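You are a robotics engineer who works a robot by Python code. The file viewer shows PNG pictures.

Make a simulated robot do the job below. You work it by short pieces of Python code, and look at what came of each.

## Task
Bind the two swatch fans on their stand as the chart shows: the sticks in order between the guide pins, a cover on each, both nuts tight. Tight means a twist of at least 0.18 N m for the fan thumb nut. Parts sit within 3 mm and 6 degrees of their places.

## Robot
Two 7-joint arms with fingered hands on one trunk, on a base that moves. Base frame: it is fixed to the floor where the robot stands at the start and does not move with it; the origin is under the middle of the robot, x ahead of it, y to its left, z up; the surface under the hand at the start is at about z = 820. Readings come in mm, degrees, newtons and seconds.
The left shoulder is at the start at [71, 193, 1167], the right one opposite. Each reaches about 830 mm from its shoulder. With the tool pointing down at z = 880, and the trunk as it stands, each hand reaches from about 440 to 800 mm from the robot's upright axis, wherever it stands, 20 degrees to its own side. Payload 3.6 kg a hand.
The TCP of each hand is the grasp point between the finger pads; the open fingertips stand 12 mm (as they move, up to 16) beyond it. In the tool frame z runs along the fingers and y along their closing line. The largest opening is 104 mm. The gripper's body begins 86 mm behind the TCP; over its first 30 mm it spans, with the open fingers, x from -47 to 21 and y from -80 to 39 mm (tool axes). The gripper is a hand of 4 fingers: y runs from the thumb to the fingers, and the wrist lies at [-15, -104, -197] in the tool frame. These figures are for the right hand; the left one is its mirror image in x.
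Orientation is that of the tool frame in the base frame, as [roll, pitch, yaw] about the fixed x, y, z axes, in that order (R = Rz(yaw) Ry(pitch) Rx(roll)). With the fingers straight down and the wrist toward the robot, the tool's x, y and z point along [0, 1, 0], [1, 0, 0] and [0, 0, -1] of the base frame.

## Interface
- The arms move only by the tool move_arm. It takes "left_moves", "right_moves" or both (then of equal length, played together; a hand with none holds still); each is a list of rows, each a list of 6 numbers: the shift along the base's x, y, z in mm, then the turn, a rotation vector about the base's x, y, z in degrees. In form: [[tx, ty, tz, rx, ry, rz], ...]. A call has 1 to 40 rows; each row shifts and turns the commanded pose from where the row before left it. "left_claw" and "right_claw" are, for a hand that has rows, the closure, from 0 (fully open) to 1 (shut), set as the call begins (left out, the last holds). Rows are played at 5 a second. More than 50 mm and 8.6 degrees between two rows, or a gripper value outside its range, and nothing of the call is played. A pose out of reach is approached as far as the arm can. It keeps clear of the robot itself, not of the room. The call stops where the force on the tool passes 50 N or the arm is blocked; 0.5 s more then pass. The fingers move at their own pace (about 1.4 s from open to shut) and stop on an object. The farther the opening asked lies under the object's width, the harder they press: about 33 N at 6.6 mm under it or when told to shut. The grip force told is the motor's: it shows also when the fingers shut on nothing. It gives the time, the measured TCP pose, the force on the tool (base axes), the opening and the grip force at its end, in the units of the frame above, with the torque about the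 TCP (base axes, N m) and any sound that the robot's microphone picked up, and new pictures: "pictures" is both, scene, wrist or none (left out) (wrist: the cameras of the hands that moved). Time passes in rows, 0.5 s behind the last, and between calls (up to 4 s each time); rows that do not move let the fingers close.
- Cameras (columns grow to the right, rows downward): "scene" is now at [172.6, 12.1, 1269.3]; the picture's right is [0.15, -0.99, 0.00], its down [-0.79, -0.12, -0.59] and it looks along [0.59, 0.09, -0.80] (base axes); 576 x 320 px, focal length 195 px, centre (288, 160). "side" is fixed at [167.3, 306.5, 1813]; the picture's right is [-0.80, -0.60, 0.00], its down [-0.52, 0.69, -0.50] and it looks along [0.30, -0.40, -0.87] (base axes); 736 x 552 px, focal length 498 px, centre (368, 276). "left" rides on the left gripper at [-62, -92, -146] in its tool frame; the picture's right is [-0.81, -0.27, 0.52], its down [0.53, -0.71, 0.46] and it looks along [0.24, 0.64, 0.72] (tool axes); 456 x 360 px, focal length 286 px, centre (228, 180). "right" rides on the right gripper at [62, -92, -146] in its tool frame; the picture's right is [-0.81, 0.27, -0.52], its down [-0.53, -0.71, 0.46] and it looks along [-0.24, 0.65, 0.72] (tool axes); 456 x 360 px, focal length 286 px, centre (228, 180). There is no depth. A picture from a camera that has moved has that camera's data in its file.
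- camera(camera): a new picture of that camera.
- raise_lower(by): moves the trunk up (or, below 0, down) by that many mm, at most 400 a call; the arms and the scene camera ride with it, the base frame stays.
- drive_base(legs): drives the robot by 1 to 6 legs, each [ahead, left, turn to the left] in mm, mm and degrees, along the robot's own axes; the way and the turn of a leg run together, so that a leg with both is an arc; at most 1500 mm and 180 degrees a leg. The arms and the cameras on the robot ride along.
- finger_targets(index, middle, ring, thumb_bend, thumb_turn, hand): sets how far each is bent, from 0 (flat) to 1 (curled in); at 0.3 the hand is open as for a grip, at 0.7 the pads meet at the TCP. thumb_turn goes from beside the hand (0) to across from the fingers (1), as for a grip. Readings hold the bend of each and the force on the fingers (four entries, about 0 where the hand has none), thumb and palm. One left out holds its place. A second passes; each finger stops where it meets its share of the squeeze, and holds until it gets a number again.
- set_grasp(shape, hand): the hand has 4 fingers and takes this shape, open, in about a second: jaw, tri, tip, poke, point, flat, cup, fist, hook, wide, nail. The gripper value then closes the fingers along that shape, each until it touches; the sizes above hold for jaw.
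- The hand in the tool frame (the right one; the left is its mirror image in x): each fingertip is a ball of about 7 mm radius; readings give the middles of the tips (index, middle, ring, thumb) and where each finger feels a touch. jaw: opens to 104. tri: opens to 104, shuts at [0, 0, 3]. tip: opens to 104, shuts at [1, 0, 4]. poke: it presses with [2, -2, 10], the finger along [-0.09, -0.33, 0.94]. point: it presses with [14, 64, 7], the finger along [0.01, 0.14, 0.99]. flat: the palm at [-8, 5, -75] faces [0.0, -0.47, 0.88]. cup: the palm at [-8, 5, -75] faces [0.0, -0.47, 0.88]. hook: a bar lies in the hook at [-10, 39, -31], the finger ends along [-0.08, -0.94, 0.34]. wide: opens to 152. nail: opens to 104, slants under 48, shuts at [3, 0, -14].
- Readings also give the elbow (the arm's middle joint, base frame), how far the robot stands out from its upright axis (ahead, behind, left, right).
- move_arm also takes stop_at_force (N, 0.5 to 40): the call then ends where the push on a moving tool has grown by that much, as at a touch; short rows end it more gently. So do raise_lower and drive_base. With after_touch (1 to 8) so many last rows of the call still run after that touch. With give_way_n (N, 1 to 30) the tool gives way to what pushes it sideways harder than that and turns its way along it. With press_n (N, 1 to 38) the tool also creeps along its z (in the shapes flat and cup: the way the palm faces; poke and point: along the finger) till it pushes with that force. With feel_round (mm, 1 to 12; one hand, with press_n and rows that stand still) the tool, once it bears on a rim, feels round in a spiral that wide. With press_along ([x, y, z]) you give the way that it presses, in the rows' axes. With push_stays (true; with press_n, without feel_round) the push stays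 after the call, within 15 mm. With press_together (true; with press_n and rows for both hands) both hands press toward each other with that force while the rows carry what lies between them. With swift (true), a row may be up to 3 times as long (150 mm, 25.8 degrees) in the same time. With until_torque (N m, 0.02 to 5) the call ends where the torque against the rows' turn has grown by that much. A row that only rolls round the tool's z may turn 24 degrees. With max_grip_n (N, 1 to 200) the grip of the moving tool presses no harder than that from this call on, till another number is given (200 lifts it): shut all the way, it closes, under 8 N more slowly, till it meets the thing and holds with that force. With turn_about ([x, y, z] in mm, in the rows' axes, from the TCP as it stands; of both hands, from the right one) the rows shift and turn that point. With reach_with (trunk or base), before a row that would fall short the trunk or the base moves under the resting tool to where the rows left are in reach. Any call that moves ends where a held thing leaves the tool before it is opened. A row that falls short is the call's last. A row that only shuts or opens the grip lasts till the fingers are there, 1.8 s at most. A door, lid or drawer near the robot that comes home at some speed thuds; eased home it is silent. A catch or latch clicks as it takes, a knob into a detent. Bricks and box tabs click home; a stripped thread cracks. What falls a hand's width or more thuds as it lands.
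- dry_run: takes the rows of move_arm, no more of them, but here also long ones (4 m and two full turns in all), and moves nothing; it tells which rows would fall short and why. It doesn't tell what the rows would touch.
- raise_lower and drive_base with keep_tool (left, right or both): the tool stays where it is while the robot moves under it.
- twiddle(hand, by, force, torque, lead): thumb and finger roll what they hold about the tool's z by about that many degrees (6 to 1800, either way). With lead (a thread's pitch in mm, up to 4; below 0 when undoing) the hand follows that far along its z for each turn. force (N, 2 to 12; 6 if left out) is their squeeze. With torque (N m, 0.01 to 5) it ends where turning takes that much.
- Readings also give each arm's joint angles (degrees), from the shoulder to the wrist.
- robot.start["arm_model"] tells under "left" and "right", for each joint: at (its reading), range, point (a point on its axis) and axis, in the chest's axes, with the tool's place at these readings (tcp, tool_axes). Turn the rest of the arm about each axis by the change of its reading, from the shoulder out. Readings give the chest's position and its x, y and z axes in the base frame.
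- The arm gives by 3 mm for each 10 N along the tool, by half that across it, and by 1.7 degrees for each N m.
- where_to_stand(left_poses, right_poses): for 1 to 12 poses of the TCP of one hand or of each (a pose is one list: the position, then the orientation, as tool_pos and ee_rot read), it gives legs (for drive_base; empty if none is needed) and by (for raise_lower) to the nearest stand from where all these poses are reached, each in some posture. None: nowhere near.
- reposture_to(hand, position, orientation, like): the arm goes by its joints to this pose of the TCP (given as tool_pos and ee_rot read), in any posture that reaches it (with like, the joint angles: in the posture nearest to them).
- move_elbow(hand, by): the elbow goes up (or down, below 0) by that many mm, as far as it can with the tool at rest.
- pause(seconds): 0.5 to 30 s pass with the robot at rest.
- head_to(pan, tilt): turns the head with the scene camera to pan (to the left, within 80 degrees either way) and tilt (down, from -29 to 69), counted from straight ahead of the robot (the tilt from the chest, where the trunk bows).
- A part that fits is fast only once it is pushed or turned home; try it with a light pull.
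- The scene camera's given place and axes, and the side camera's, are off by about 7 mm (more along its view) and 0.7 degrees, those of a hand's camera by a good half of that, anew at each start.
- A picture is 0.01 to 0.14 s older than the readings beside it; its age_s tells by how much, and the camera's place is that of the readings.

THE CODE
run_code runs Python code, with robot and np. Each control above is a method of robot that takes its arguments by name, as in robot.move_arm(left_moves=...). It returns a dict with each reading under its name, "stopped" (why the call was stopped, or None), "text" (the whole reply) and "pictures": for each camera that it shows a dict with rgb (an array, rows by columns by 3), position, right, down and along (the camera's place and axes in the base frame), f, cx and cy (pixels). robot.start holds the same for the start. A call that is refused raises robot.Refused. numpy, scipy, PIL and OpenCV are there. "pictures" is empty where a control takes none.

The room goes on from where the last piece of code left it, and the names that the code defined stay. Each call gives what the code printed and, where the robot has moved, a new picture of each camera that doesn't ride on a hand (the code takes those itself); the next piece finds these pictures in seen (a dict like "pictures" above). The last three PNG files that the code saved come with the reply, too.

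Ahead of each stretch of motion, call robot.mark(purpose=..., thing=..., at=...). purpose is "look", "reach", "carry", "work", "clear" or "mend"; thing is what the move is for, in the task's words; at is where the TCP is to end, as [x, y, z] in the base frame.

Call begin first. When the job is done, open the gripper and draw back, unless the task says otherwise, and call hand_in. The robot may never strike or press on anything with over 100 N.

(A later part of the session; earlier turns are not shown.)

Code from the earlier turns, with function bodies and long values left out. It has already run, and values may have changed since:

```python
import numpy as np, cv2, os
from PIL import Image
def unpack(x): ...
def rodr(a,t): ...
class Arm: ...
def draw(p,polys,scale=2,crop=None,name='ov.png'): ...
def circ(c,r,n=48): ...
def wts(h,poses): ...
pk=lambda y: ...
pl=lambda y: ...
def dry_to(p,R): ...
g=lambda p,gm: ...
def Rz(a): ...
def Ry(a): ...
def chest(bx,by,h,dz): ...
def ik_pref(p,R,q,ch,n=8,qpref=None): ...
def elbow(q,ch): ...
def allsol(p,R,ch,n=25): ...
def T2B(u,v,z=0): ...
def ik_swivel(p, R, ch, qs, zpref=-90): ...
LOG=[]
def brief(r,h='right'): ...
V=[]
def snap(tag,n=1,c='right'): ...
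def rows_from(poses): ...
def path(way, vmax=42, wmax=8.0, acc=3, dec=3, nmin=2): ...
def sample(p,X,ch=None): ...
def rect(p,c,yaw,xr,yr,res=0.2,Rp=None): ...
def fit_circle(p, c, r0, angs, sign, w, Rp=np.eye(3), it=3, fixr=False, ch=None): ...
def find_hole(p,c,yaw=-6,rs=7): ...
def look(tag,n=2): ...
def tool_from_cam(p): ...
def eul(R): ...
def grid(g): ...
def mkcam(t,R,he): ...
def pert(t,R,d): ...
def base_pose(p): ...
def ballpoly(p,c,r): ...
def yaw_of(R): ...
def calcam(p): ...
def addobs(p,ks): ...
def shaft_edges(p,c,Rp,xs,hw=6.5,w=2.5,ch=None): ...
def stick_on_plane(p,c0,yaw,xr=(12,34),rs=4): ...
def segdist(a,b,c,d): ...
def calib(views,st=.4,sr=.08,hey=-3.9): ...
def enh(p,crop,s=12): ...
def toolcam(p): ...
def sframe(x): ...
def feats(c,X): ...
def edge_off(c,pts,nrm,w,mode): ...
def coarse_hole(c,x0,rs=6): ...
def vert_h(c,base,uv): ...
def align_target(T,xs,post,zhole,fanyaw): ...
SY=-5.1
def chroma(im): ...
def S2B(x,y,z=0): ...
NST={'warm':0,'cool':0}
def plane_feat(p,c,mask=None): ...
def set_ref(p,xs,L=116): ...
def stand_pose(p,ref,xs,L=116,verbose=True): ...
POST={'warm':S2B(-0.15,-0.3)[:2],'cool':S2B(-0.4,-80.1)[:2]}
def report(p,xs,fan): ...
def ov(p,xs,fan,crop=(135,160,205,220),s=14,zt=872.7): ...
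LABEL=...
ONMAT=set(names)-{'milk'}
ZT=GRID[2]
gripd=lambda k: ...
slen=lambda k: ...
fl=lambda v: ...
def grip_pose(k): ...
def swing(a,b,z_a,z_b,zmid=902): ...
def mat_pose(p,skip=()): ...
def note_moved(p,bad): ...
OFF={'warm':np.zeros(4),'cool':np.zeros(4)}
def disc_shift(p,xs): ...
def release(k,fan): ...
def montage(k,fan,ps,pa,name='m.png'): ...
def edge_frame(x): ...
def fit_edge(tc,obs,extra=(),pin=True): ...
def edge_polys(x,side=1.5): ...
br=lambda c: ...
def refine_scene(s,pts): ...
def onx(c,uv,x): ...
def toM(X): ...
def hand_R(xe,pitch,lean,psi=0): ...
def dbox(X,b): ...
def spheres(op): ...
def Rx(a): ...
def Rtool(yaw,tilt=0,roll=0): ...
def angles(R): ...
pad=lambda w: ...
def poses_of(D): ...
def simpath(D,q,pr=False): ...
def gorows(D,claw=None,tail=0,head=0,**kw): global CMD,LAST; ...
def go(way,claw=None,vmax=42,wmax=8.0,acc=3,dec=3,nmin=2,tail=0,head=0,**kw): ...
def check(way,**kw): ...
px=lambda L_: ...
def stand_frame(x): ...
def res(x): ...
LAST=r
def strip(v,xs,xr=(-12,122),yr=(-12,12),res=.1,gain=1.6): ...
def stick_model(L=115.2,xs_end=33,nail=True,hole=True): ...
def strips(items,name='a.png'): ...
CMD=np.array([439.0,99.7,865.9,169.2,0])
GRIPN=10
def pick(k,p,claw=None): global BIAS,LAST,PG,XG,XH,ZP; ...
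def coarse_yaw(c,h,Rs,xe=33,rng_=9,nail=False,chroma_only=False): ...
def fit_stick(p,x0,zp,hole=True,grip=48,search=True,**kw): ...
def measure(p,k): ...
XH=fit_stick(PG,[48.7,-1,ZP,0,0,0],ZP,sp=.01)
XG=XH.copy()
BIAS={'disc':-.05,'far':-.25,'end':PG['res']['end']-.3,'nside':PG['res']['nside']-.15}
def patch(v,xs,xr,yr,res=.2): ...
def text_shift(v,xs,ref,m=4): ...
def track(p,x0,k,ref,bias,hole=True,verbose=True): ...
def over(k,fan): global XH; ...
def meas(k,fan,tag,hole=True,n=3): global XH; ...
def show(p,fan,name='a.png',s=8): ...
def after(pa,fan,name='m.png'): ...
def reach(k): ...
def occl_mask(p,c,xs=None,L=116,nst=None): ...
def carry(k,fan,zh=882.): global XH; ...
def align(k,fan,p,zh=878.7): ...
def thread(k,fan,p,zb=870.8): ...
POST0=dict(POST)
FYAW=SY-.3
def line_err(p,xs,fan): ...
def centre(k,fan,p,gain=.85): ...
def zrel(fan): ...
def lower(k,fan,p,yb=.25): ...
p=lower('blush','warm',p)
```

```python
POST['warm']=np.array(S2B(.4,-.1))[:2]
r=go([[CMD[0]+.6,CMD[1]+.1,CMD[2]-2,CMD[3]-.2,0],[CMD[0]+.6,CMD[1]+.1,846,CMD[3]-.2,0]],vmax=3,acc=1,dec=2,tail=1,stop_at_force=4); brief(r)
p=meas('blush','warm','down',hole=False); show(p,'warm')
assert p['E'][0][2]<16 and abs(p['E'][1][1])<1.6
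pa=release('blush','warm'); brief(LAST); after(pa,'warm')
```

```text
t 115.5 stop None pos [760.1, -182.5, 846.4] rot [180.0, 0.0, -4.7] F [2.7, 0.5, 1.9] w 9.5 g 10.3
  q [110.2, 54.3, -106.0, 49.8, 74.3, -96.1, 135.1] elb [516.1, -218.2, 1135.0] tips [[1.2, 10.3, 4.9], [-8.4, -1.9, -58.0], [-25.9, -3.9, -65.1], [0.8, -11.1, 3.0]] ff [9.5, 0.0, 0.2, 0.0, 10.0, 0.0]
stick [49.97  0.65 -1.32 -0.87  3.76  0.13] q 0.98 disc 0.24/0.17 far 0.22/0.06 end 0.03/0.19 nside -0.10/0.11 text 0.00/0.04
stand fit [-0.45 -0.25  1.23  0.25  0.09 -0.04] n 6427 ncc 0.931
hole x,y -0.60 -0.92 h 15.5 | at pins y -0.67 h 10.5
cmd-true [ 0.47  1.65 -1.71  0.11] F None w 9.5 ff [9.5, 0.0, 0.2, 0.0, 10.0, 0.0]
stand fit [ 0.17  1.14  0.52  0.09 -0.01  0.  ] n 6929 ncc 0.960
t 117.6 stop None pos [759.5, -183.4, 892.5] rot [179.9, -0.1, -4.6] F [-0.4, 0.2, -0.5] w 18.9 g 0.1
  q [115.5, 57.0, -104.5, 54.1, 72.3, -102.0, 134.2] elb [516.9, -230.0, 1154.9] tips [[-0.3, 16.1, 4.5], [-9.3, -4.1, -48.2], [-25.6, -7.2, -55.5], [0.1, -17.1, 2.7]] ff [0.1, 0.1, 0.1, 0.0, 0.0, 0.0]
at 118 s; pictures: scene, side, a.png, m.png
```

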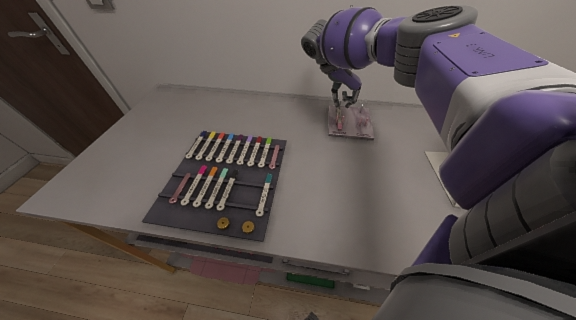

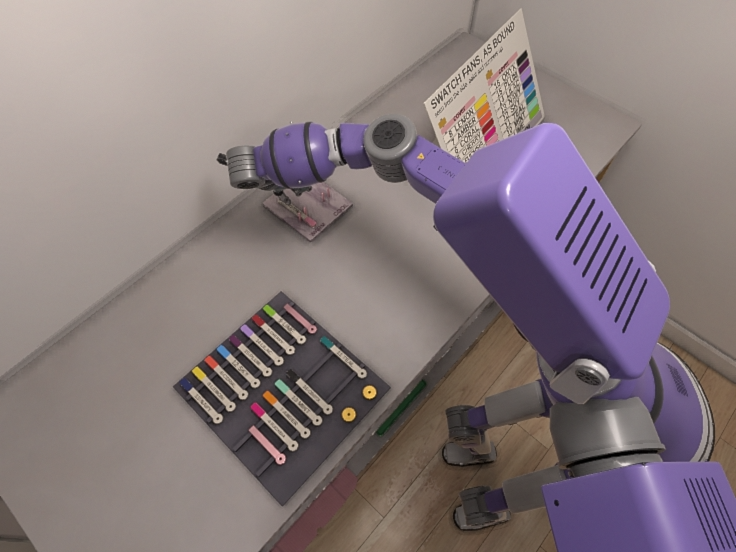

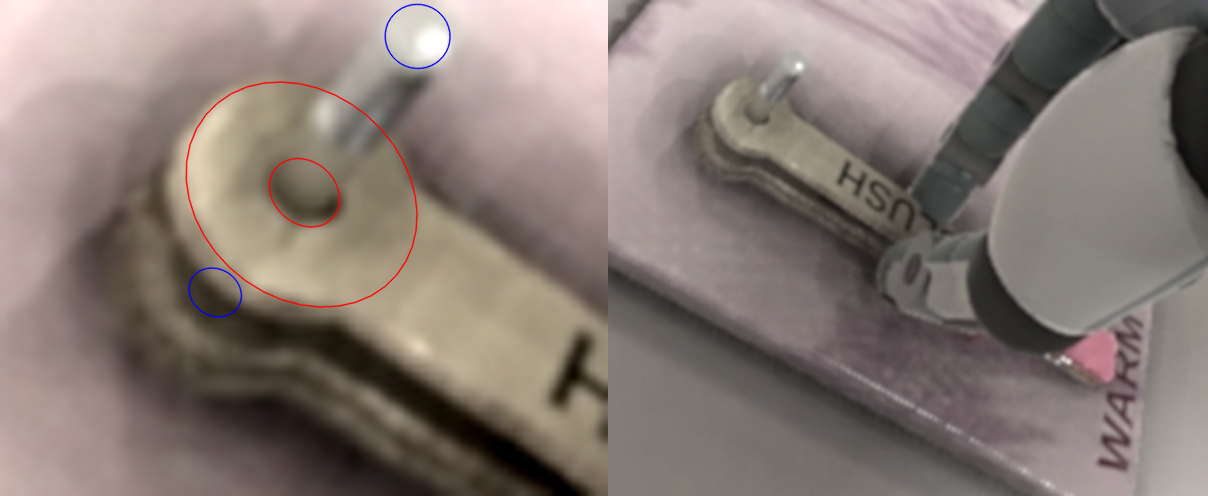

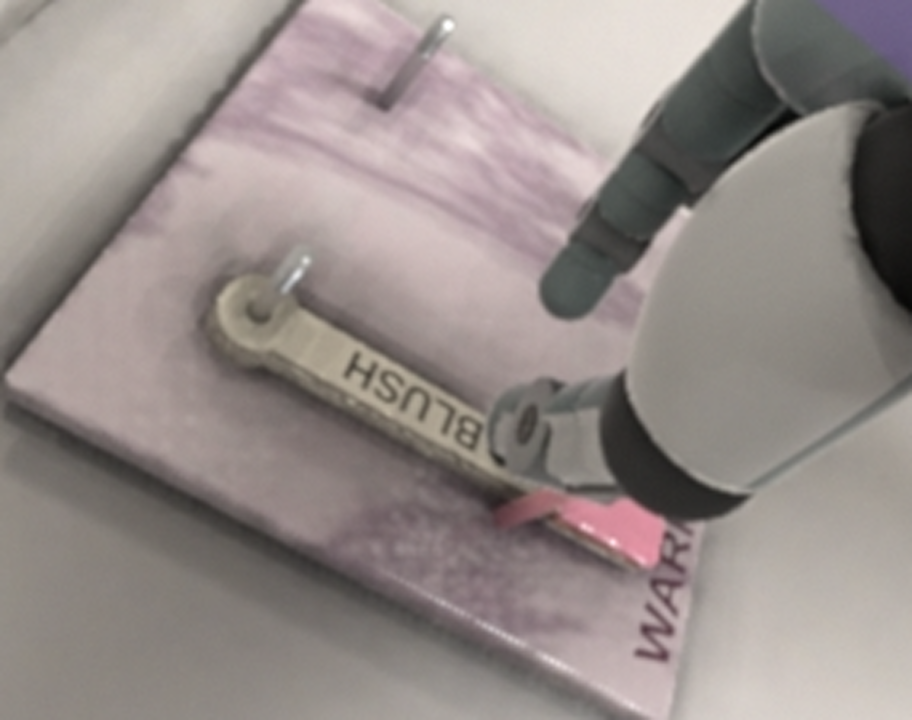

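```python
for c,r in LOG[-18:]:
    print(r['t'],c,'F',r['right_ft_force'],'T',r['right_wrist_torque'],'touch',r.get('right_touch'),'ff',r['right_finger forces'],'chest',r['chest position'])
```

```text
77.0 [433.88  97.65 842.23 174.85   0.  ] F [0.0, -1.2, 0.3] T [0.0, -0.03, 0.03] touch None ff [0.0, 0.0, 0.1, 0.0, 0.0, 0.0] chest [65.6, -51.8, 1175.4]
77.5 [433.88  97.65 840.86 174.85   0.  ] F [-0.1, 0.1, -0.4] T [0.03, -0.01, -0.01] touch None ff [0.0, 0.1, 0.0, 0.0, 0.1, 0.0] chest [65.6, -51.7, 1175.4]
84.6 [ 761.36 -181.88  883.36   -8.32    0.  ] F [0.1, 0.0, 0.0] T [-0.01, 0.01, 0.02] touch [[0.4, 6.8, 4.3], None, None, [-0.3, -5.1, 2.9]] ff [8.2, 0.0, 0.0, 0.1, 8.2, 0.0] chest [64.4, -52.3, 1177.8]
85.8 [ 761.9  -180.22  881.2    -6.79    0.  ] F [0.0, -0.3, -0.4] T [0.01, -0.01, -0.03] touch [[0.7, 6.2, 2.4], None, None, [1.3, -6.1, 3.6]] ff [8.9, 0.1, 0.0, 0.1, 9.0, 0.0] chest [64.4, -52.3, 1177.8]
86.9 [ 760.46 -180.29  879.04   -4.18    0.  ] F [-0.4, 0.1, 0.4] T [0.01, 0.0, 0.01] touch [[0.7, 5.0, 3.0], None, None, [1.0, -6.3, 2.9]] ff [9.0, 0.0, 0.0, 0.0, 8.9, 0.0] chest [64.4, -52.3, 1177.8]
88.2 [ 761.27 -180.46  871.04   -4.41    0.  ] F [-0.1, 0.0, 0.2] T [0.01, 0.0, 0.04] touch [[1.1, 5.7, 3.8], None, None, [0.6, -5.8, 3.3]] ff [8.8, 0.1, 0.0, 0.0, 8.7, 0.0] chest [64.4, -52.3, 1177.8]
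90.8 [ 760.9  -180.59  854.63   -3.63    0.  ] F [1.1, 0.0, 0.2] T [-0.01, 0.02, 0.01] touch [[0.9, 5.9, 3.8], None, None, [0.6, -6.0, 2.7]] ff [9.0, 0.0, 0.0, 0.0, 8.9, 0.1] chest [64.5, -52.3, 1177.8]
92.6 [ 761.35 -180.29  844.76   -4.03    0.  ] F [0.3, 0.6, 0.5] T [0.0, 0.01, -0.01] touch [[1.8, 6.2, 3.5], None, None, [0.0, -5.7, 3.2]] ff [8.9, 0.0, 0.0, 0.0, 9.3, 0.0] chest [64.4, -52.3, 1177.8]
94.7 [ 761.35 -180.29  892.     -4.03    0.  ] F [0.4, 0.6, -0.1] T [0.01, -0.01, 0.01] touch None ff [0.1, 0.0, 0.1, 0.0, 0.1, 0.1] chest [64.4, -52.3, 1177.8]
100.1 [456.06 299.74 863.1  174.06   0.  ] F [-0.8, 0.0, 0.0] T [0.0, 0.0, -0.02] touch None ff [0.0, 0.0, 0.0, 0.0, 0.0, 0.0] chest [66.2, -52.1, 1175.2]
101.7 [457.15 302.23 842.59 174.14   0.  ] F [0.6, -0.2, 1.1] T [0.0, -0.01, -0.01] touch None ff [0.1, 0.0, 0.1, 0.0, 0.0, 0.0] chest [66.2, -52.2, 1175.2]
108.6 [ 761.57 -182.17  883.72   -5.3     0.  ] F [-0.8, 0.6, 0.0] T [0.01, -0.01, -0.02] touch [[0.6, 5.6, 3.4], None, None, [0.4, -5.6, 2.6]] ff [8.8, 0.1, 0.0, 0.0, 8.8, 0.0] chest [63.7, -53.6, 1181.8]
109.7 [ 761.86 -180.84  881.39   -5.39    0.  ] F [0.4, 0.5, -0.4] T [-0.01, -0.03, 0.0] touch [[0.1, 6.2, 4.6], None, None, [1.5, -6.1, 3.0]] ff [8.8, 0.0, 0.1, 0.0, 8.8, 0.0] chest [63.8, -53.5, 1181.8]
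111.2 [ 761.23 -180.04  872.87   -5.05    0.  ] F [-0.4, 0.4, -0.5] T [-0.01, -0.02, -0.01] touch [[1.1, 5.5, 4.3], None, None, [1.0, -5.8, 3.6]] ff [8.9, 0.0, 0.0, 0.0, 8.8, 0.0] chest [63.7, -53.5, 1181.8]
112.1 [ 760.56 -181.04  871.14   -4.36    0.  ] F [-0.2, 0.0, -0.4] T [-0.04, 0.02, 0.01] touch [[1.5, 5.7, 3.4], None, None, [0.9, -5.3, 3.2]] ff [8.9, 0.0, 0.1, 0.1, 8.8, 0.0] chest [63.7, -53.5, 1181.8]
114.6 [ 759.92 -181.08  852.94   -4.41    0.  ] F [2.1, -0.3, -0.4] T [-0.02, -0.02, 0.04] touch [[1.1, 5.7, 2.2], None, None, [-0.7, -6.4, 2.8]] ff [9.4, 0.1, 0.0, 0.0, 9.7, 0.0] chest [63.9, -53.5, 1181.8]
115.5 [ 760.52 -180.98  846.     -4.61    0.  ] F [2.7, 0.5, 1.9] T [-0.01, -0.02, -0.04] touch [[1.0, 5.9, 4.1], None, None, [0.5, -6.4, 2.6]] ff [9.5, 0.0, 0.2, 0.0, 10.0, 0.0] chest [63.9, -53.5, 1181.8]
117.6 [ 760.52 -180.98  892.     -4.61    0.  ] F [-0.4, 0.2, -0.5] T [0.02, -0.02, 0.03] touch None ff [0.1, 0.1, 0.1, 0.0, 0.0, 0.0] chest [63.7, -53.6, 1181.8]
at 118 s; pictures: none, as the robot has not moved
```

```python
PINCH=np.array([.7,.2,1.2]); OFF['warm']=np.array([.7,.9,.2,-.05])
def lower(k,fan,p,yb=.2):
    t,R=p['T']; zh=(t+R@sframe(XH)[0])[2]
    a=align_target(p['T'],XH,POST[fan],zh-1.2,FYAW); d=a-CMD; d[1]+=yb; d[[0,1,3]]*=.7; a=CMD+d; print('corr',d)
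    zs=CMD[2]-(p['E'][1][2]-28.0); ze=zrel(fan)+(ZP-1.3)-.3
    Z=[a[2]]
    while Z[-1]>ze+1e-6:
        st=1.6 if Z[-1]>zs else min(3.2,(Z[-2]-Z[-1])*1.5 if len(Z)>1 else 2.,max(2.,(Z[-1]-ze)*.6))
        Z.append(max(ze,Z[-1]-st))
    D=np.array([pad(CMD)]+[pad([a[0]+min(.7,.04*(a[2]-z)),a[1]+min(.4,.02*(a[2]-z)),z,a[3],0]) for z in Z])
    r=gorows(D,tail=1,stop_at_force=4.5); brief(r)
    return meas(k,fan,'down',hole=False)
def fetch(k,fan):
    p=reach(k); q=pick(k,p); print('XG',XG,'ZP',ZP)
    assert abs(q['res']['hole'][0])<.15 and q['res']['hole'][1]<.15 if isinstance(q['res']['hole'],tuple) else True
    p=carry(k,fan); show(p,fan); return p
def herr(p): return np.hypot(*p['E'][0][:2])
def put(k,fan,p):
    ps=[]
    assert p['ncc']>.85
    if herr(p)>.5 or abs(p['E'][1][1])>.9 or p['E'][0][2]>48.5: p=align(k,fan,p)
    if herr(p)>1.35: p=align(k,fan,p,878.2)
    assert herr(p)<1.5; ps.append(p); pit=XH[4]
    p=thread(k,fan,p); ps.append(p); show(p,fan)
    assert herr(p)<1.4 and abs(XH[4]-pit)<3 and p['E'][0][2]<41, 'not on the post?'
    for it in range(3):
        if abs(p['E'][1][1])<.75: break
        p=centre(k,fan,p)
    assert abs(p['E'][1][1])<.8
    p=lower(k,fan,p); ps.append(p); show(p,fan)
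    assert LAST['right_width']>7.5 and p['E'][1][2]<3*NST[fan]+9 and abs(p['E'][1][1])<1.7 and herr(p)<2, 'not down'
    pa=release(k,fan); brief(LAST); after(pa,fan); return pa
print(PG['res'])
p=fetch('fuchsia','warm')
```

```text
{'hole': -0.020294724452230063, 'disc': 0.15644220854482477, 'far': 0.06041785698022745, 'end': 0.24003718458322357, 'nside': 0.059446294920596277}
t 123.0 stop None pos [450.4, 235.1, 860.9] rot [179.8, 0.0, 174.0] F [1.1, -0.5, 0.0] w 18.9 g 0.0
  q [121.3, 37.6, -116.2, 104.9, 58.6, -35.1, 44.7] elb [514.4, -124.1, 1176.5] tips [[-0.3, 16.1, 4.5], [-8.1, -3.8, -46.8], [-25.6, -7.2, -55.5], [0.1, -17.1, 2.7]] ff [0.0, 0.0, 0.0, 0.1, 0.0, 0.1]
mat fit [-0.83 -0.87  0.38  0.   -0.04  0.07] n 4 off: {}
fuchsia hole off [0.04 0.18] r 9.32 e 0.06 dyaw -0.20
corr [  0.09   2.2  -21.16  -0.02   0.  ]
mat fit [ 1.   -1.15 -0.54  0.   -0.02 -0.  ] n 4 off: {}
pinch error [ 0.84  0.24 -1.93]
mat fit [-0.83 -1.34 -0.14 -0.02 -0.01 -0.01] n 4 off: {'amber': [-0.1, -0.9]}
pinch error [-0.22  0.29  0.1 ]
grip w 10.1 ff [9.0, 0.0, 0.0, 0.1, 9.0, 0.0] touch [[1.8, 5.0, 3.2], None, None, [0.4, -6.7, 3.1]] F [0.1, -0.16, 0.16]
mat fit [-1.12 -1.34 -0.47 -0.   -0.02  0.02] n 3 off: {}
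stick [48.22 -2.55  0.89  2.26  0.    0.3 ] hole -0.03/0.03 disc 0.22/0.04 far 0.12/0.05 end -0.22/0.13 nside 0.11/0.08
XG [48.22 -2.55  0.89  2.26  0.    0.3 ] ZP 0.880055927646481
t 132.2 stop None pos [763.7, -182.3, 884.0] rot [179.9, 0.2, -7.9] F [0.0, -0.1, -0.2] w 7.3 g 9.6
  q [113.9, 53.8, -105.6, 47.6, 74.8, -101.0, 134.3] elb [518.4, -214.6, 1148.6] tips [[1.0, 10.3, 3.7], [-7.6, -2.1, -58.1], [-25.0, -4.7, -64.5], [-0.4, -11.8, 2.7]] ff [8.7, 0.0, 0.0, 0.0, 8.7, 0.0]
Traceback (most recent call last):
  File "code91", line 35, in <module>
    p=fetch('fuchsia','warm')
  File "code91", line 17, in fetch
    p=carry(k,fan); show(p,fan); return p
  File "code84", line 10, in carry
    assert r['right_width']>7.5 and r['right_finger forces'][0]>4
           ^^^^^^^^^^^^^^^^^^^^^^^^^^^^^^^^^^^^^^^^^^^^^^^^^^^^^^
AssertionError
at 132 s; pictures: scene, side
```

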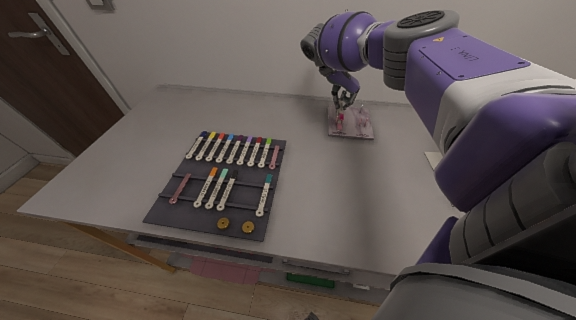

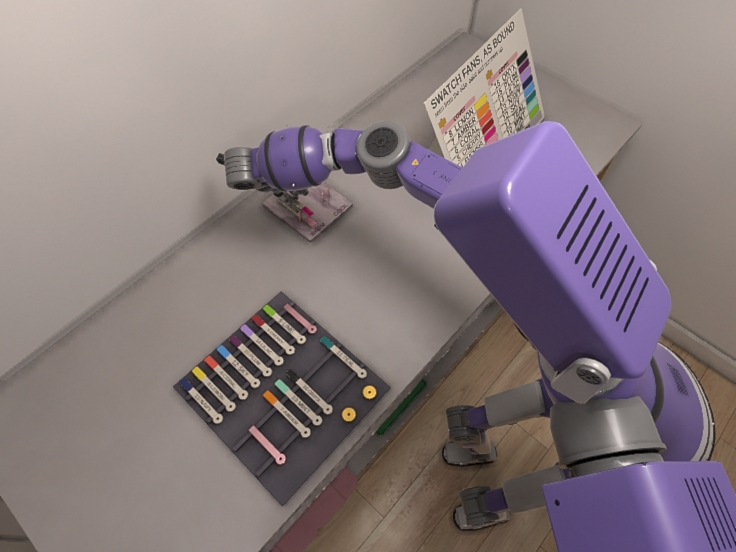

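```python
def held(r): return r['right_width']>6 and r['right_finger forces'][0]>5 and r['right_fingertips'][0][1]-r['right_fingertips'][3][1]>18.5
def carry(k,fan,zh=882.):
    global XH
    h,Rs=sframe(XH); yw=FYAW-XH[3]; t=np.r_[POST[fan],zh-1.5]-Rtool(yw)@(h-1.5*Rs[:,2]); hv=np.r_[np.r_[t,yw]+OFF[fan],0]
    up=[CMD[0],CMD[1],CMD[2]+15,CMD[3],0]
    way=[up]+swing(up,hv,888,900)+[list(hv)]; check(way)
    robot.mark(purpose='carry',thing=LABEL[k],at=fl([t[0],t[1],zrel(fan)]))
    r=go(way,dec=4,tail=2); brief(r)
    if r['stopped']: raise RuntimeError(r['text'])
    assert held(r)
    return meas(k,fan,'over')
p=meas('fuchsia','warm','over'); show(p,'warm')
```

```text
stick [48.81 -2.    0.62  1.64  0.33 -0.19] q 0.93 hole 0.04/0.06 disc -0.10/0.15 far -0.23/0.08 end -0.06/0.13 nside -0.08/0.05 text -0.01/0.01
stand fit [-0.14  0.56  0.59  0.14  0.05 -0.01] n 6943 ncc 0.964
hole x,y 1.25 -0.12 h 49.8 | at pins y 1.06 h 49.7
cmd-true [-0.04  0.3  -1.02  0.22] F [0.27, -0.38, -0.12] w 7.3 ff [8.7, 0.0, 0.0, 0.0, 8.7, 0.0]
at 132 s; pictures: a.png
```

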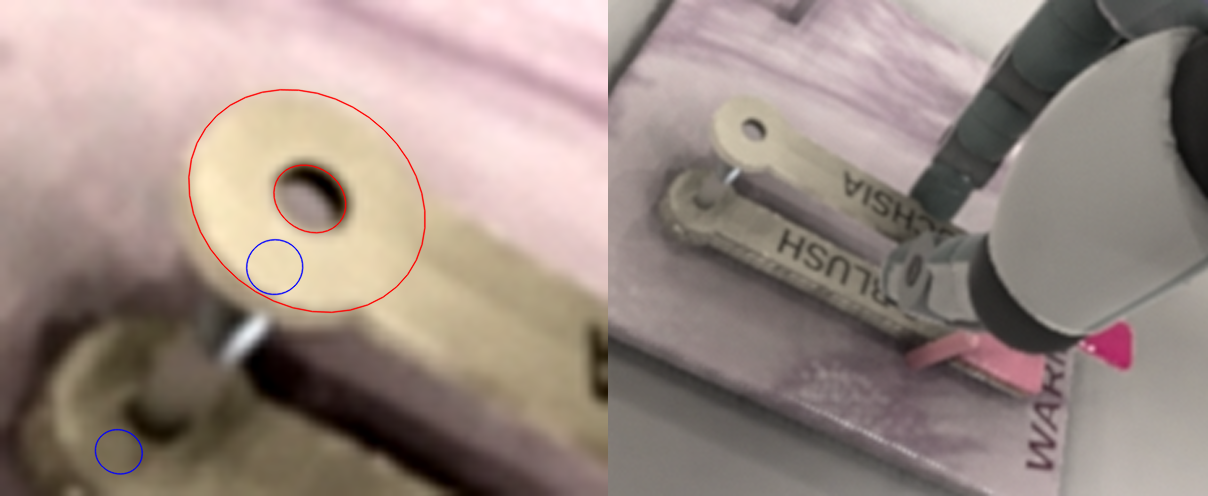

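```python
def put(k,fan,p):
    assert p['ncc']>.85
    if herr(p)>.5 or abs(p['E'][1][1])>.9 or p['E'][0][2]>48.5: p=align(k,fan,p)
    if herr(p)>1.35: p=align(k,fan,p,878.2)
    show(p,fan); assert herr(p)<1.5; pit=XH[4]
    p=thread(k,fan,p); show(p,fan)
    assert herr(p)<1.4 and abs(XH[4]-pit)<3 and p['E'][0][2]<41, 'not on the post?'
    return finish(k,fan,p)
def finish(k,fan,p):
    for it in range(3):
        if abs(p['E'][1][1])<.75: break
        p=centre(k,fan,p); show(p,fan)
    assert abs(p['E'][1][1])<.8
    p=lower(k,fan,p); show(p,fan)
    assert held(LAST) and p['E'][1][2]<3*NST[fan]+9 and abs(p['E'][1][1])<1.7 and herr(p)<2, 'not down'
    pa=release(k,fan); brief(LAST); after(pa,fan); return pa
pa=put('fuchsia','warm',p)
```

```text
corr [-1.3  -0.51 -4.6   0.88  0.  ]
stick [49.01 -1.33  0.6   0.68  0.35 -0.12] q 0.94 hole 0.03/0.06 disc -0.06/0.11 far -0.18/0.09 end -0.02/0.05 nside -0.02/0.09 text -0.01/0.03
stand fit [0.79 0.39 0.74 0.09 0.01 0.04] n 6910 ncc 0.961
hole x,y 0.81 -1.31 h 44.7 | at pins y 0.01 h 44.5
cmd-true [-0.61  0.96 -0.48  0.24] F [0.12, -0.12, -0.18] w 7.2 ff [9.0, 0.0, 0.0, 0.1, 8.9, 0.0]
corr [-0.76  0.54  0.01  0.98  0.  ]
stick [49.45  0.31  0.41 -1.63  0.59 -0.13] q 0.94 hole 0.03/0.07 disc -0.04/0.11 far -0.15/0.06 end -0.08/0.09 nside 0.06/0.11 text -0.01/0.04
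stand fit [-0.11 -0.26  0.15  0.11  0.01  0.01] n 6889 ncc 0.960
hole x,y 0.11 -1.93 h 46.1 | at pins y 1.03 h 45.6
cmd-true [-0.26  1.3  -1.68  0.15] F [0.28, -0.18, -0.39] w 7.1 ff [8.8, 0.1, 0.0, 0.0, 8.9, 0.1]
Traceback (most recent call last):
  File "code93", line 18, in <module>
    pa=put('fuchsia','warm',p)
  File "code93", line 6, in put
    show(p,fan); assert herr(p)<1.5; pit=XH[4]
                        ^^^^^^^^^^^
AssertionError
at 134 s; pictures: scene, side, a.png
```

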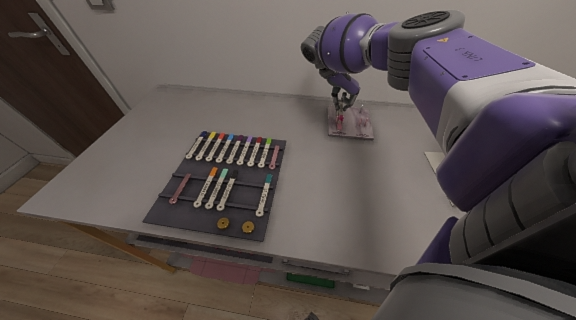

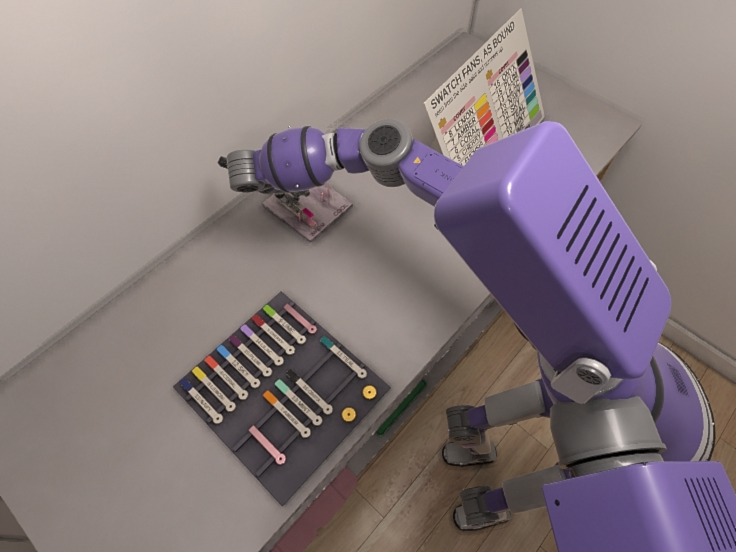

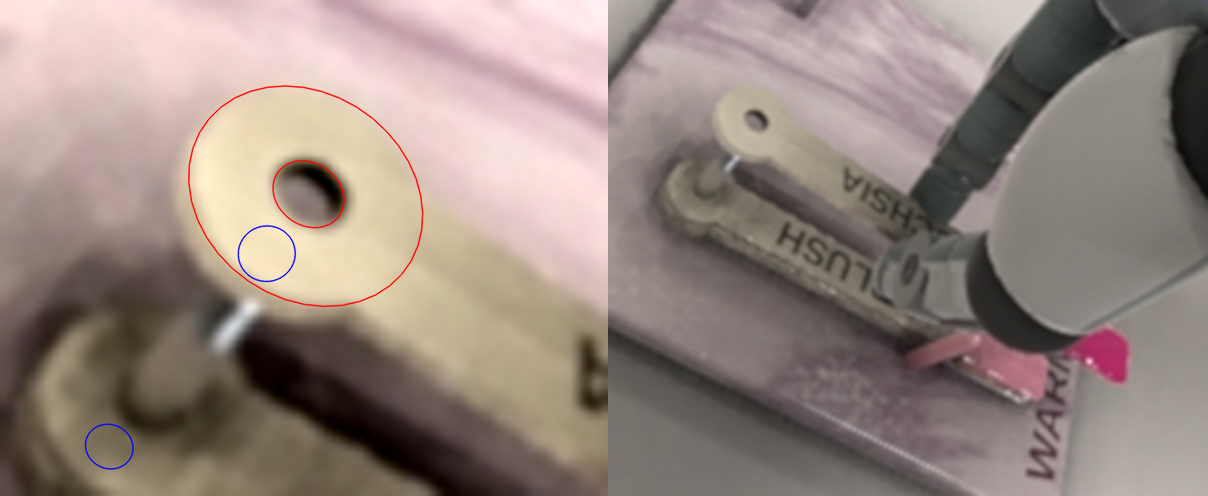

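```python
p=V[-1]; pa=put('fuchsia','warm',p)
```

```text
corr [-0.11  0.03 -0.94  2.22  0.  ]
stick [48.79 -2.65  0.56  1.68  0.41 -0.1 ] q 0.93 hole 0.01/0.03 disc -0.07/0.08 far -0.14/0.13 end -0.00/0.14 nside 0.02/0.02 text -0.02/0.05
stand fit [-0.35  0.05  0.49  0.14  0.04 -0.05] n 6739 ncc 0.954
hole x,y -0.89 2.92 h 44.4 | at pins y -1.54 h 44.0
cmd-true [-0.12  1.33 -0.98  0.12] F [-0.06, 0.08, -0.54] w 6.7 ff [8.7, 0.0, 0.0, 0.1, 8.8, 0.0]
corr [ 0.73 -0.15  0.34 -3.33  0.  ]
stick [48.82 -2.63  0.57  1.62  0.39 -0.14] q 0.93 hole 0.03/0.05 disc -0.09/0.11 far -0.18/0.08 end -0.02/0.12 nside -0.04/0.06 text -0.02/0.02
stand fit [-0.12  0.64  1.56  0.08  0.08  0.02] n 6887 ncc 0.960
hole x,y 0.52 -0.15 h 44.3 | at pins y 0.18 h 44.0
cmd-true [-0.61  1.34 -0.62  0.31] F [0.57, -0.24, -0.27] w 6.8 ff [8.9, 0.0, 0.0, 0.0, 9.0, 0.0]
corr [-0.52 -0.01 -6.99  0.24  0.  ]
stick [48.92 -2.08  0.6   1.47  0.34 -0.06] q 0.95 disc -0.02/0.11 far -0.18/0.13 end 0.00/0.13 nside 0.05/0.06 text 0.01/0.00
stand fit [0.74 0.31 0.86 0.16 0.05 0.03] n 6878 ncc 0.959
hole x,y -0.30 -0.52 h 37.4 | at pins y -0.62 h 37.3
cmd-true [-0.21  1.47 -0.81  0.08] F [0.36, 0.09, -0.07] w 6.9 ff [9.4, 0.0, 0.0, 0.0, 9.3, 0.0]
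corr [ 0.25  0.53 -1.2  -0.05  0.  ]
t 140.7 stop None pos [761.5, -182.6, 848.1] rot [179.9, 0.2, -6.8] F [0.3, -0.3, 0.0] w 6.8 g 10.2
  q [108.8, 52.4, -104.3, 45.5, 74.4, -96.8, 134.4] elb [518.8, -210.4, 1132.6] tips [[0.8, 10.0, 4.0], [-7.4, -1.7, -58.9], [-24.7, -3.9, -65.6], [0.5, -12.0, 3.2]] ff [9.4, 0.1, 0.0, 0.1, 9.4, 0.1]
stick [48.91 -1.72  0.78  1.1   0.11  0.06] q 0.97 disc 0.09/0.11 far 0.11/0.02 end 0.06/0.21 nside -0.06/0.09 text -0.01/0.00
stand fit [ 0.8   0.03  0.02  0.23  0.07 -0.05] n 6460 ncc 0.940
hole x,y 0.40 -0.13 h 13.4 | at pins y 0.27 h 13.6
cmd-true [-0.07  1.72 -1.28  0.03] F None w 6.8 ff [9.4, 0.1, 0.0, 0.1, 9.4, 0.1]
stand fit [ 0.09  0.77 -0.04  0.06  0.01  0.08] n 6962 ncc 0.962
t 143.0 stop None pos [761.7, -183.3, 893.8] rot [179.9, 0.2, -6.8] F [-1.1, -0.5, -0.4] w 17.2 g 0.1
  q [116.9, 55.5, -107.6, 51.2, 75.1, -101.7, 134.5] elb [517.3, -224.9, 1155.3] tips [[-0.3, 16.4, 3.1], [-9.0, -3.4, -46.7], [-25.2, -6.8, -55.6], [-0.4, -16.6, 3.3]] ff [0.1, 0.1, 0.0, 0.0, 0.0, 0.0]
at 143 s; pictures: scene, side, a.png, m.png
```

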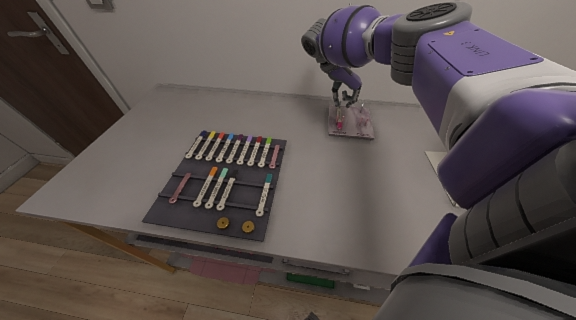

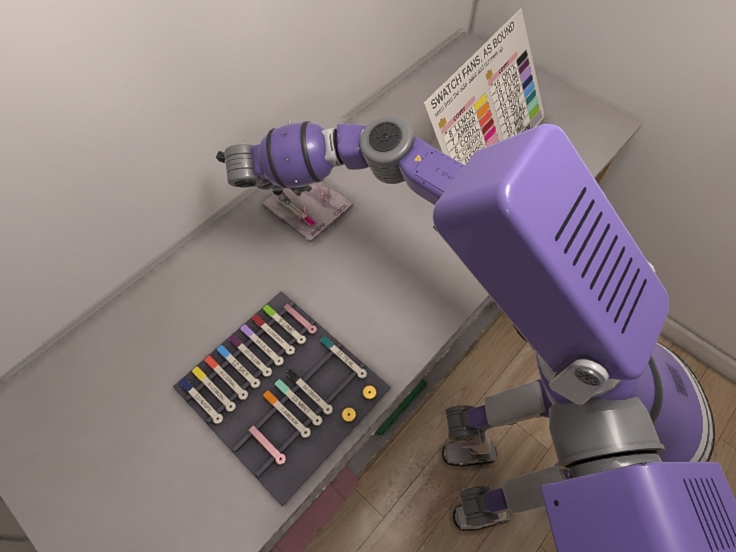

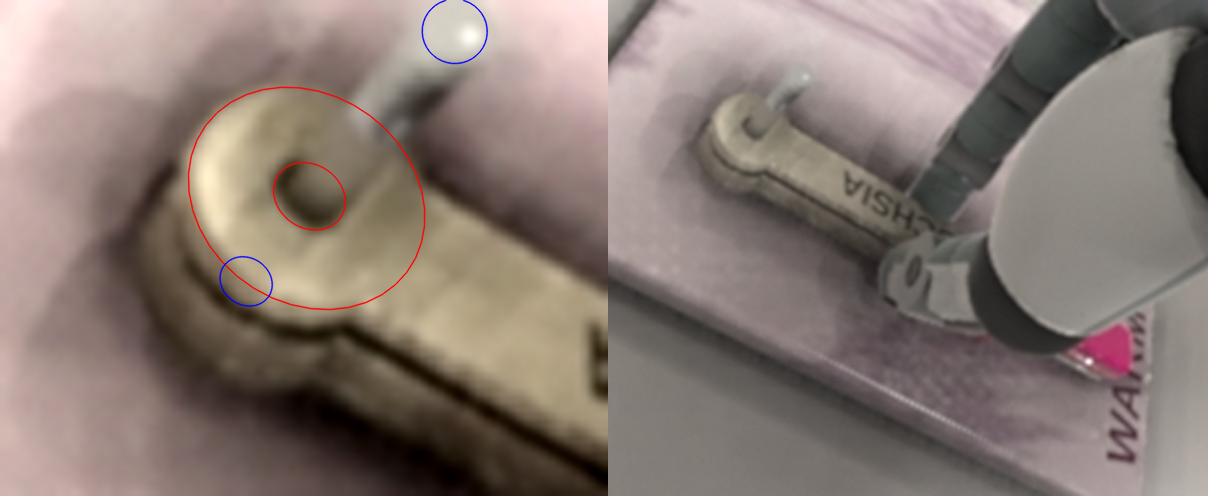

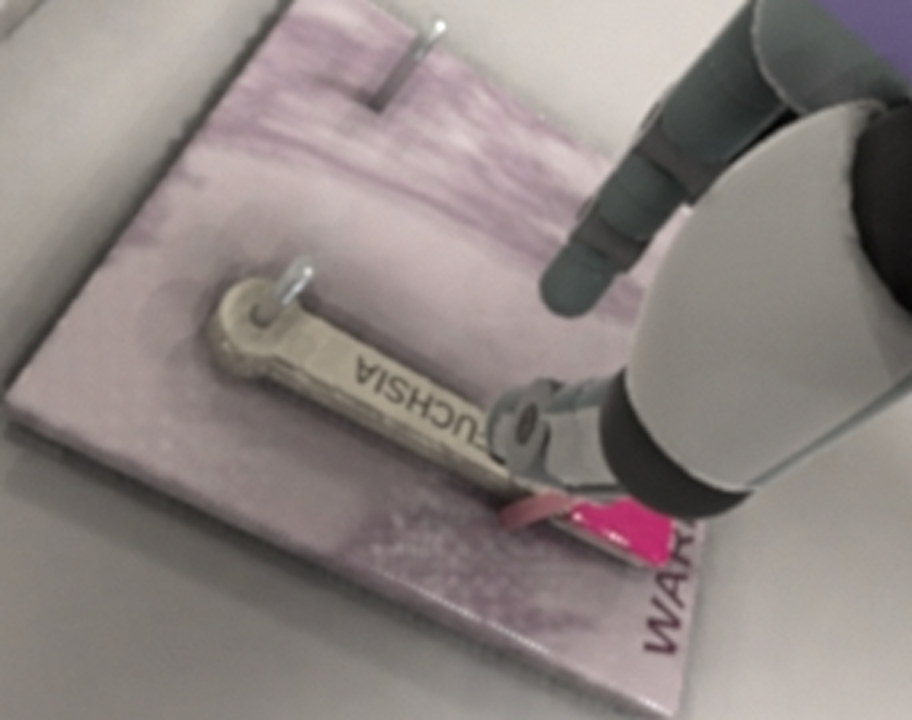

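```python
def carry(k,fan,zh=881.5,nmin=38):
    global XH
    h,Rs=sframe(XH); yw=FYAW-XH[3]*.6; t=np.r_[POST[fan],zh-1.5]-Rtool(FYAW-XH[3])@(h-1.5*Rs[:,2]); hv=np.r_[np.r_[t,yw]+OFF[fan],0]
    up=[CMD[0],CMD[1],CMD[2]+15,CMD[3],0]
    way=[up]+swing(up,hv,888,900)+[list(hv)]; check(way)
    robot.mark(purpose='carry',thing=LABEL[k],at=fl([t[0],t[1],zrel(fan)]))
    r=go(way,acc=4,dec=12,nmin=nmin,tail=2); brief(r)
    if r['stopped']: raise RuntimeError(r['text'])
    assert held(r)
    return meas(k,fan,'over')
OFF['warm']=np.array([.3,.9,-.3,.05])
p=fetch('cherry','warm')
```

```text
t 148.6 stop None pos [580.2, 92.6, 863.0] rot [179.5, 0.3, 174.0] F [0.2, -0.6, 0.3] w 17.2 g 0.1
  q [123.1, 64.2, -117.2, 101.5, 91.8, -30.1, -6.8] elb [508.3, -270.2, 1171.9] tips [[-0.3, 16.4, 3.1], [-9.0, -3.4, -46.7], [-25.2, -6.8, -55.6], [-0.4, -16.6, 3.3]] ff [0.1, 0.0, 0.1, 0.0, 0.0, 0.0]
mat fit [-1.07 -0.57 -0.6  -0.05  0.   -0.05] n 6 off: {}
cherry hole off [-0.06 -0.11] r 9.27 e 0.06 dyaw -0.13
corr [  0.99   1.75 -21.23   0.18   0.  ]
mat fit [-0.18 -1.01 -0.57 -0.03 -0.    0.03] n 7 off: {'lime': [-0.1, -1.0]}
pinch error [-0.93  0.05 -0.48]
grip w 6.0 ff [10.4, 0.0, 0.0, 0.0, 10.4, 0.0] touch [[1.0, 5.2, 3.7], None, None, [-0.4, -7.0, 2.9]] F [0.11, 0.08, 0.0]
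mat fit [-0.16 -1.03 -0.59  0.   -0.01  0.02] n 6 off: {}
stick [49.89 -4.1   1.92  3.1   0.    0.09] hole -0.02/0.05 disc 0.15/0.05 far 0.00/0.05 end -0.74/0.12 nside 0.01/0.08
Traceback (most recent call last):
  File "code95", line 13, in <module>
    p=fetch('cherry','warm')
  File "code91", line 15, in fetch
    p=reach(k); q=pick(k,p); print('XG',XG,'ZP',ZP)
                  ~~~~^^^^^
  File "code67", line 21, in pick
    assert 8<r['right_width']<11.3 and r['right_finger forces'][0]>5 and .2<ZP<2.0
           ^^^^^^^^^^^^^^^^^^^^^^^^^^^^^^^^^^^^^^^^^^^^^^^^^^^^^^^^^^^^^^^^^^^^^^^
AssertionError
at 152 s; pictures: scene, side
```

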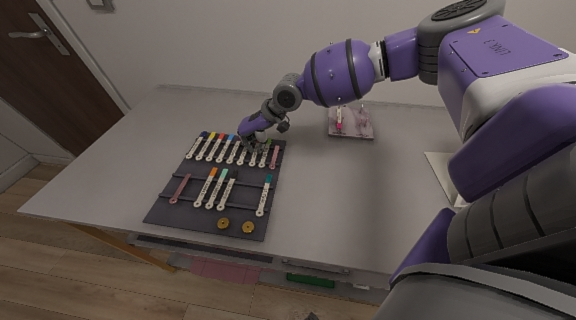

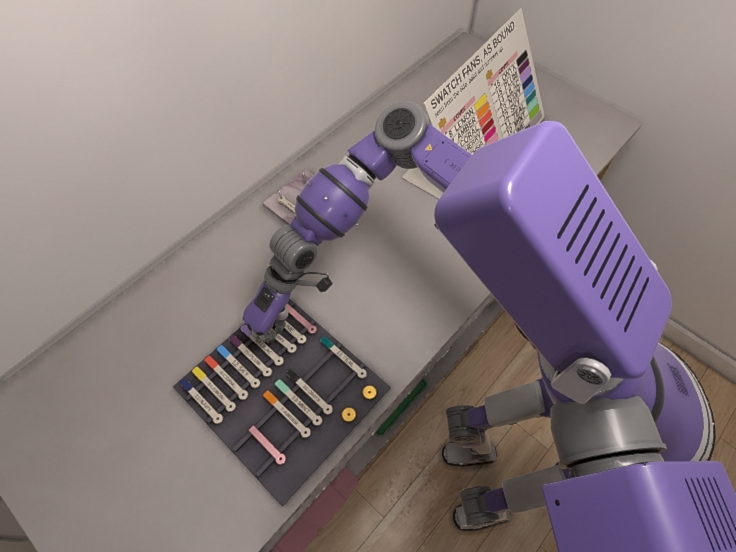

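```python
brief(LAST); print(XG,ZP)
strips([(PG,XG)])
Image.fromarray(cv2.resize(np.clip(PG['f32'][120:330,110:360]*1.2,0,255).astype(np.uint8),None,fx=4,fy=4,interpolation=cv2.INTER_CUBIC)).save('b.png')
```

```text
t 151.5 stop None pos [581.5, 94.4, 843.2] rot [179.6, 0.2, 173.8] F [-0.4, 0.1, 0.5] w 6.0 g 9.5
  q [120.3, 62.2, -118.7, 98.9, 91.9, -26.5, -7.5] elb [507.7, -260.0, 1167.8] tips [[0.9, 8.9, 4.0], [-7.6, -2.5, -53.2], [-25.3, -7.7, -60.8], [0.0, -13.5, 3.1]] ff [10.4, 0.0, 0.0, 0.0, 10.4, 0.0]
[49.89 -4.1   1.92  3.1   0.    0.09] 1.8637011226501272
at 152 s; pictures: a.png, b.png
```

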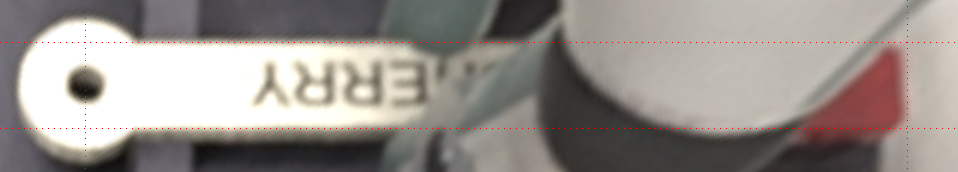

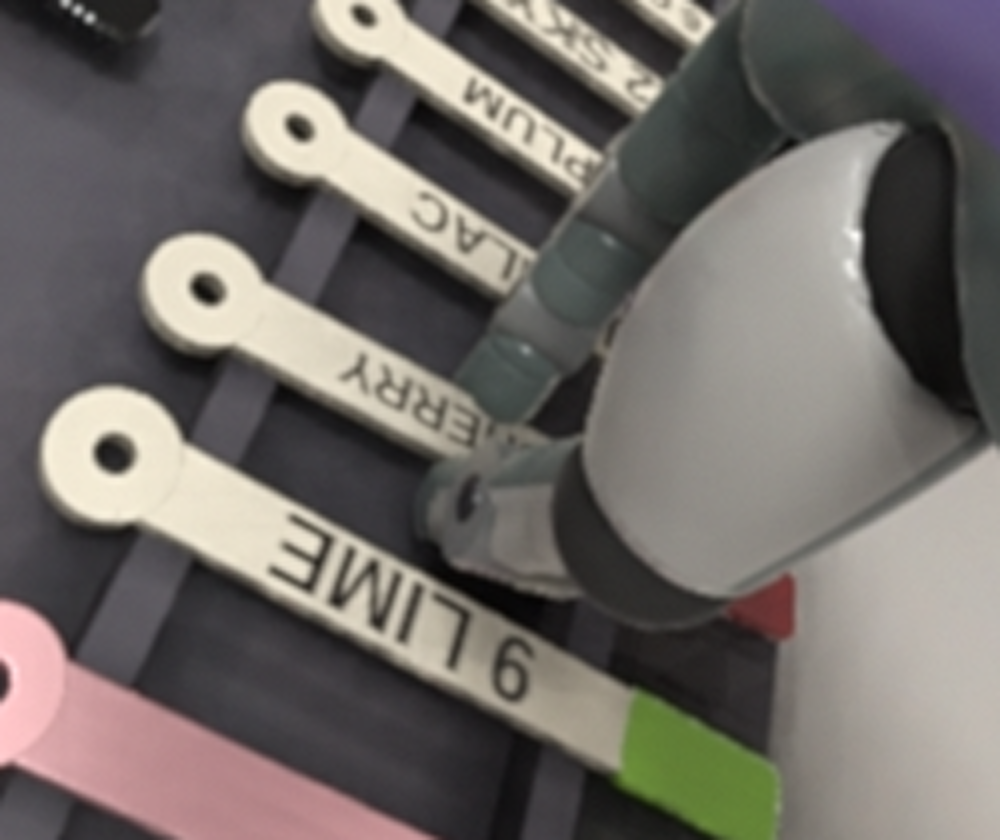

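```python
def held(r): return r['right_finger forces'][0]>5 and r['right_fingertips'][0][1]-r['right_fingertips'][3][1]>18.5
def pick(k,p,claw=None):
    global LAST,XH,ZP,BIAS,XG,PG
    t,R=p['T']; tt,yw=grip_pose(k); tgt=CMD+np.r_[tt-t+[0,.4,-.6],((yw-yaw_of(R))+180)%360-180,0]; print('corr',(tgt-CMD))
    assert np.abs((tgt-CMD)[:2]).max()<12
    r=go([[tgt[0],tgt[1],tgt[2]+12.5,tgt[3],0],tgt],claw=claw,vmax=6,wmax=4,acc=2,dec=3,tail=1,stop_at_force=3)
    if r['stopped']: raise RuntimeError(r['stopped'])
    for it in range(2):
        q=look('at_'+k,2); note_moved(q,mat_pose(q,[k])); t,R=q['T']; e=tt-t; print('pinch error',e)
        if -.55<e[2]<.7: break
        assert abs(e[2])<3.5
        r=go([CMD+[0,0,e[2],0,0]],nmin=1,acc=1,dec=1,tail=1)
    r=robot.move_arm(right_moves=[[0]*6],right_claw=1.0,max_grip_n=GRIPN); LAST=r
    print('t',r['t'],'grip w',r['right_width'],'ff',r['right_finger forces'],'touch',r.get('right_touch'),'F',r.get('right_mean force'))
    ONMAT.discard(k)
    q=look('grip_'+k,2); note_moved(q,mat_pose(q)); t,R=q['T']; ZP=t[2]-ZT
    XH=fit_stick(q,[gripd(k)+.7,-1,ZP,0,0,0],ZP,L=slen(k),nail=not k.startswith('cover'),sp=.01,grip=gripd(k)); XG=XH.copy(); PG=q
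    BIAS={'disc':-.05,'far':-.25}
    if 'end' in q['res']: BIAS.update(end=np.clip(q['res']['end'],-.25,.3)-.3,nside=q['res']['nside']-.15)
    assert held(r) and .1<ZP<2.1 and abs(q['res']['hole'])<.12
    return q
BIAS['end']=-.4
p=carry('cherry','warm'); show(p,'warm')
```

```text
t 159.8 stop None pos [761.9, -182.5, 883.6] rot [179.7, 0.1, -7.5] F [-0.2, 0.2, -0.5] w 5.1 g 10.3
  q [118.6, 54.5, -113.1, 50.3, 78.9, -99.5, 135.5] elb [518.5, -218.5, 1158.2] tips [[2.7, 10.9, 4.8], [-7.7, -1.8, -57.8], [-24.6, -3.5, -65.6], [-0.7, -12.3, 2.3]] ff [9.9, 0.0, 0.0, 0.0, 10.0, 0.1]
stick [49.96 -8.84  0.6   9.24  1.47 -0.14] q 0.95 hole 0.01/0.03 disc -0.12/0.09 far -0.24/0.10 end -0.29/0.83 nside 0.01/0.31 text 0.00/0.01
stand fit [-0.07 -0.39  1.21  0.08  0.    0.04] n 6940 ncc 0.962
hole x,y 1.21 5.40 h 50.3 | at pins y -4.15 h 48.4
cmd-true [-0.64  1.21 -1.32  0.28] F [0.14, 0.12, -0.11] w 5.1 ff [9.9, 0.0, 0.0, 0.0, 10.0, 0.1]
at 160 s; pictures: scene, side, a.png
```

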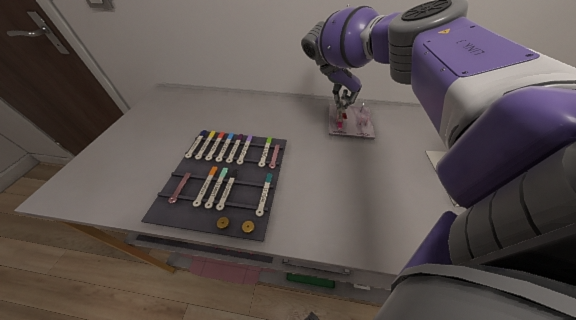

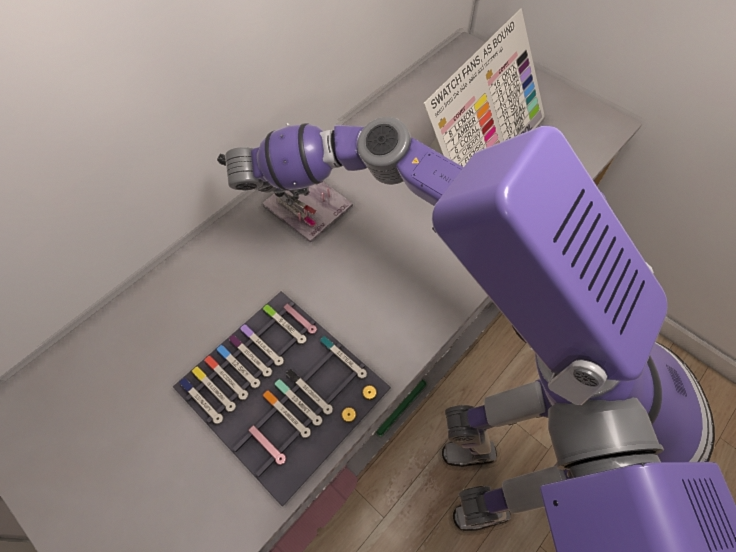

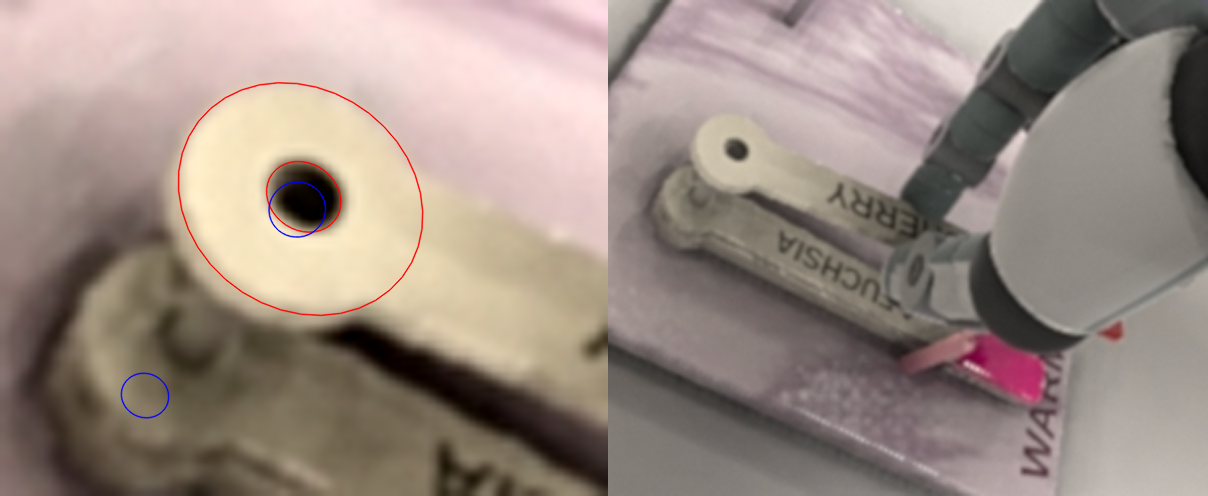

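```python
r=robot.move_arm(right_moves=[[0]*6]*2,max_grip_n=6.5); LAST=r; brief(r); print(r['right_touch'])
p=meas('cherry','warm','over'); show(p,'warm')
```

```text
t 160.7 stop None pos [761.9, -182.3, 883.5] rot [179.7, 0.1, -7.5] F [-0.2, 0.7, 0.1] w 6.3 g 6.8
  q [118.5, 54.5, -113.1, 50.3, 78.9, -99.5, 135.5] elb [518.5, -218.5, 1158.2] tips [[0.8, 9.6, 4.6], [-7.7, -1.8, -57.8], [-24.6, -3.5, -65.6], [1.5, -11.4, 3.4]] ff [7.6, 0.0, 0.1, 0.0, 7.6, 0.1]
[[0.8, 5.7, 4.0], None, None, [0.7, -7.5, 3.3]]
stick [ 53.05 -11.1    0.47  23.55   1.37  -0.  ] q 0.23 hole 0.12/0.32 disc 0.15/0.50 far -0.06/0.51 end 0.11/1.11 nside -0.55/0.41 text -0.02/0.06
stand fit [-0.02 -0.41  0.99  0.08  0.05  0.05] n 6900 ncc 0.962
hole x,y 4.42 7.76 h 50.0 | at pins y -20.33 h 48.4
cmd-true [-0.7   1.03 -1.01  0.26] F [0.03, 0.2, -0.48] w 6.3 ff [7.6, 0.0, 0.1, 0.0, 7.6, 0.1]
at 161 s; pictures: scene, side, a.png
```

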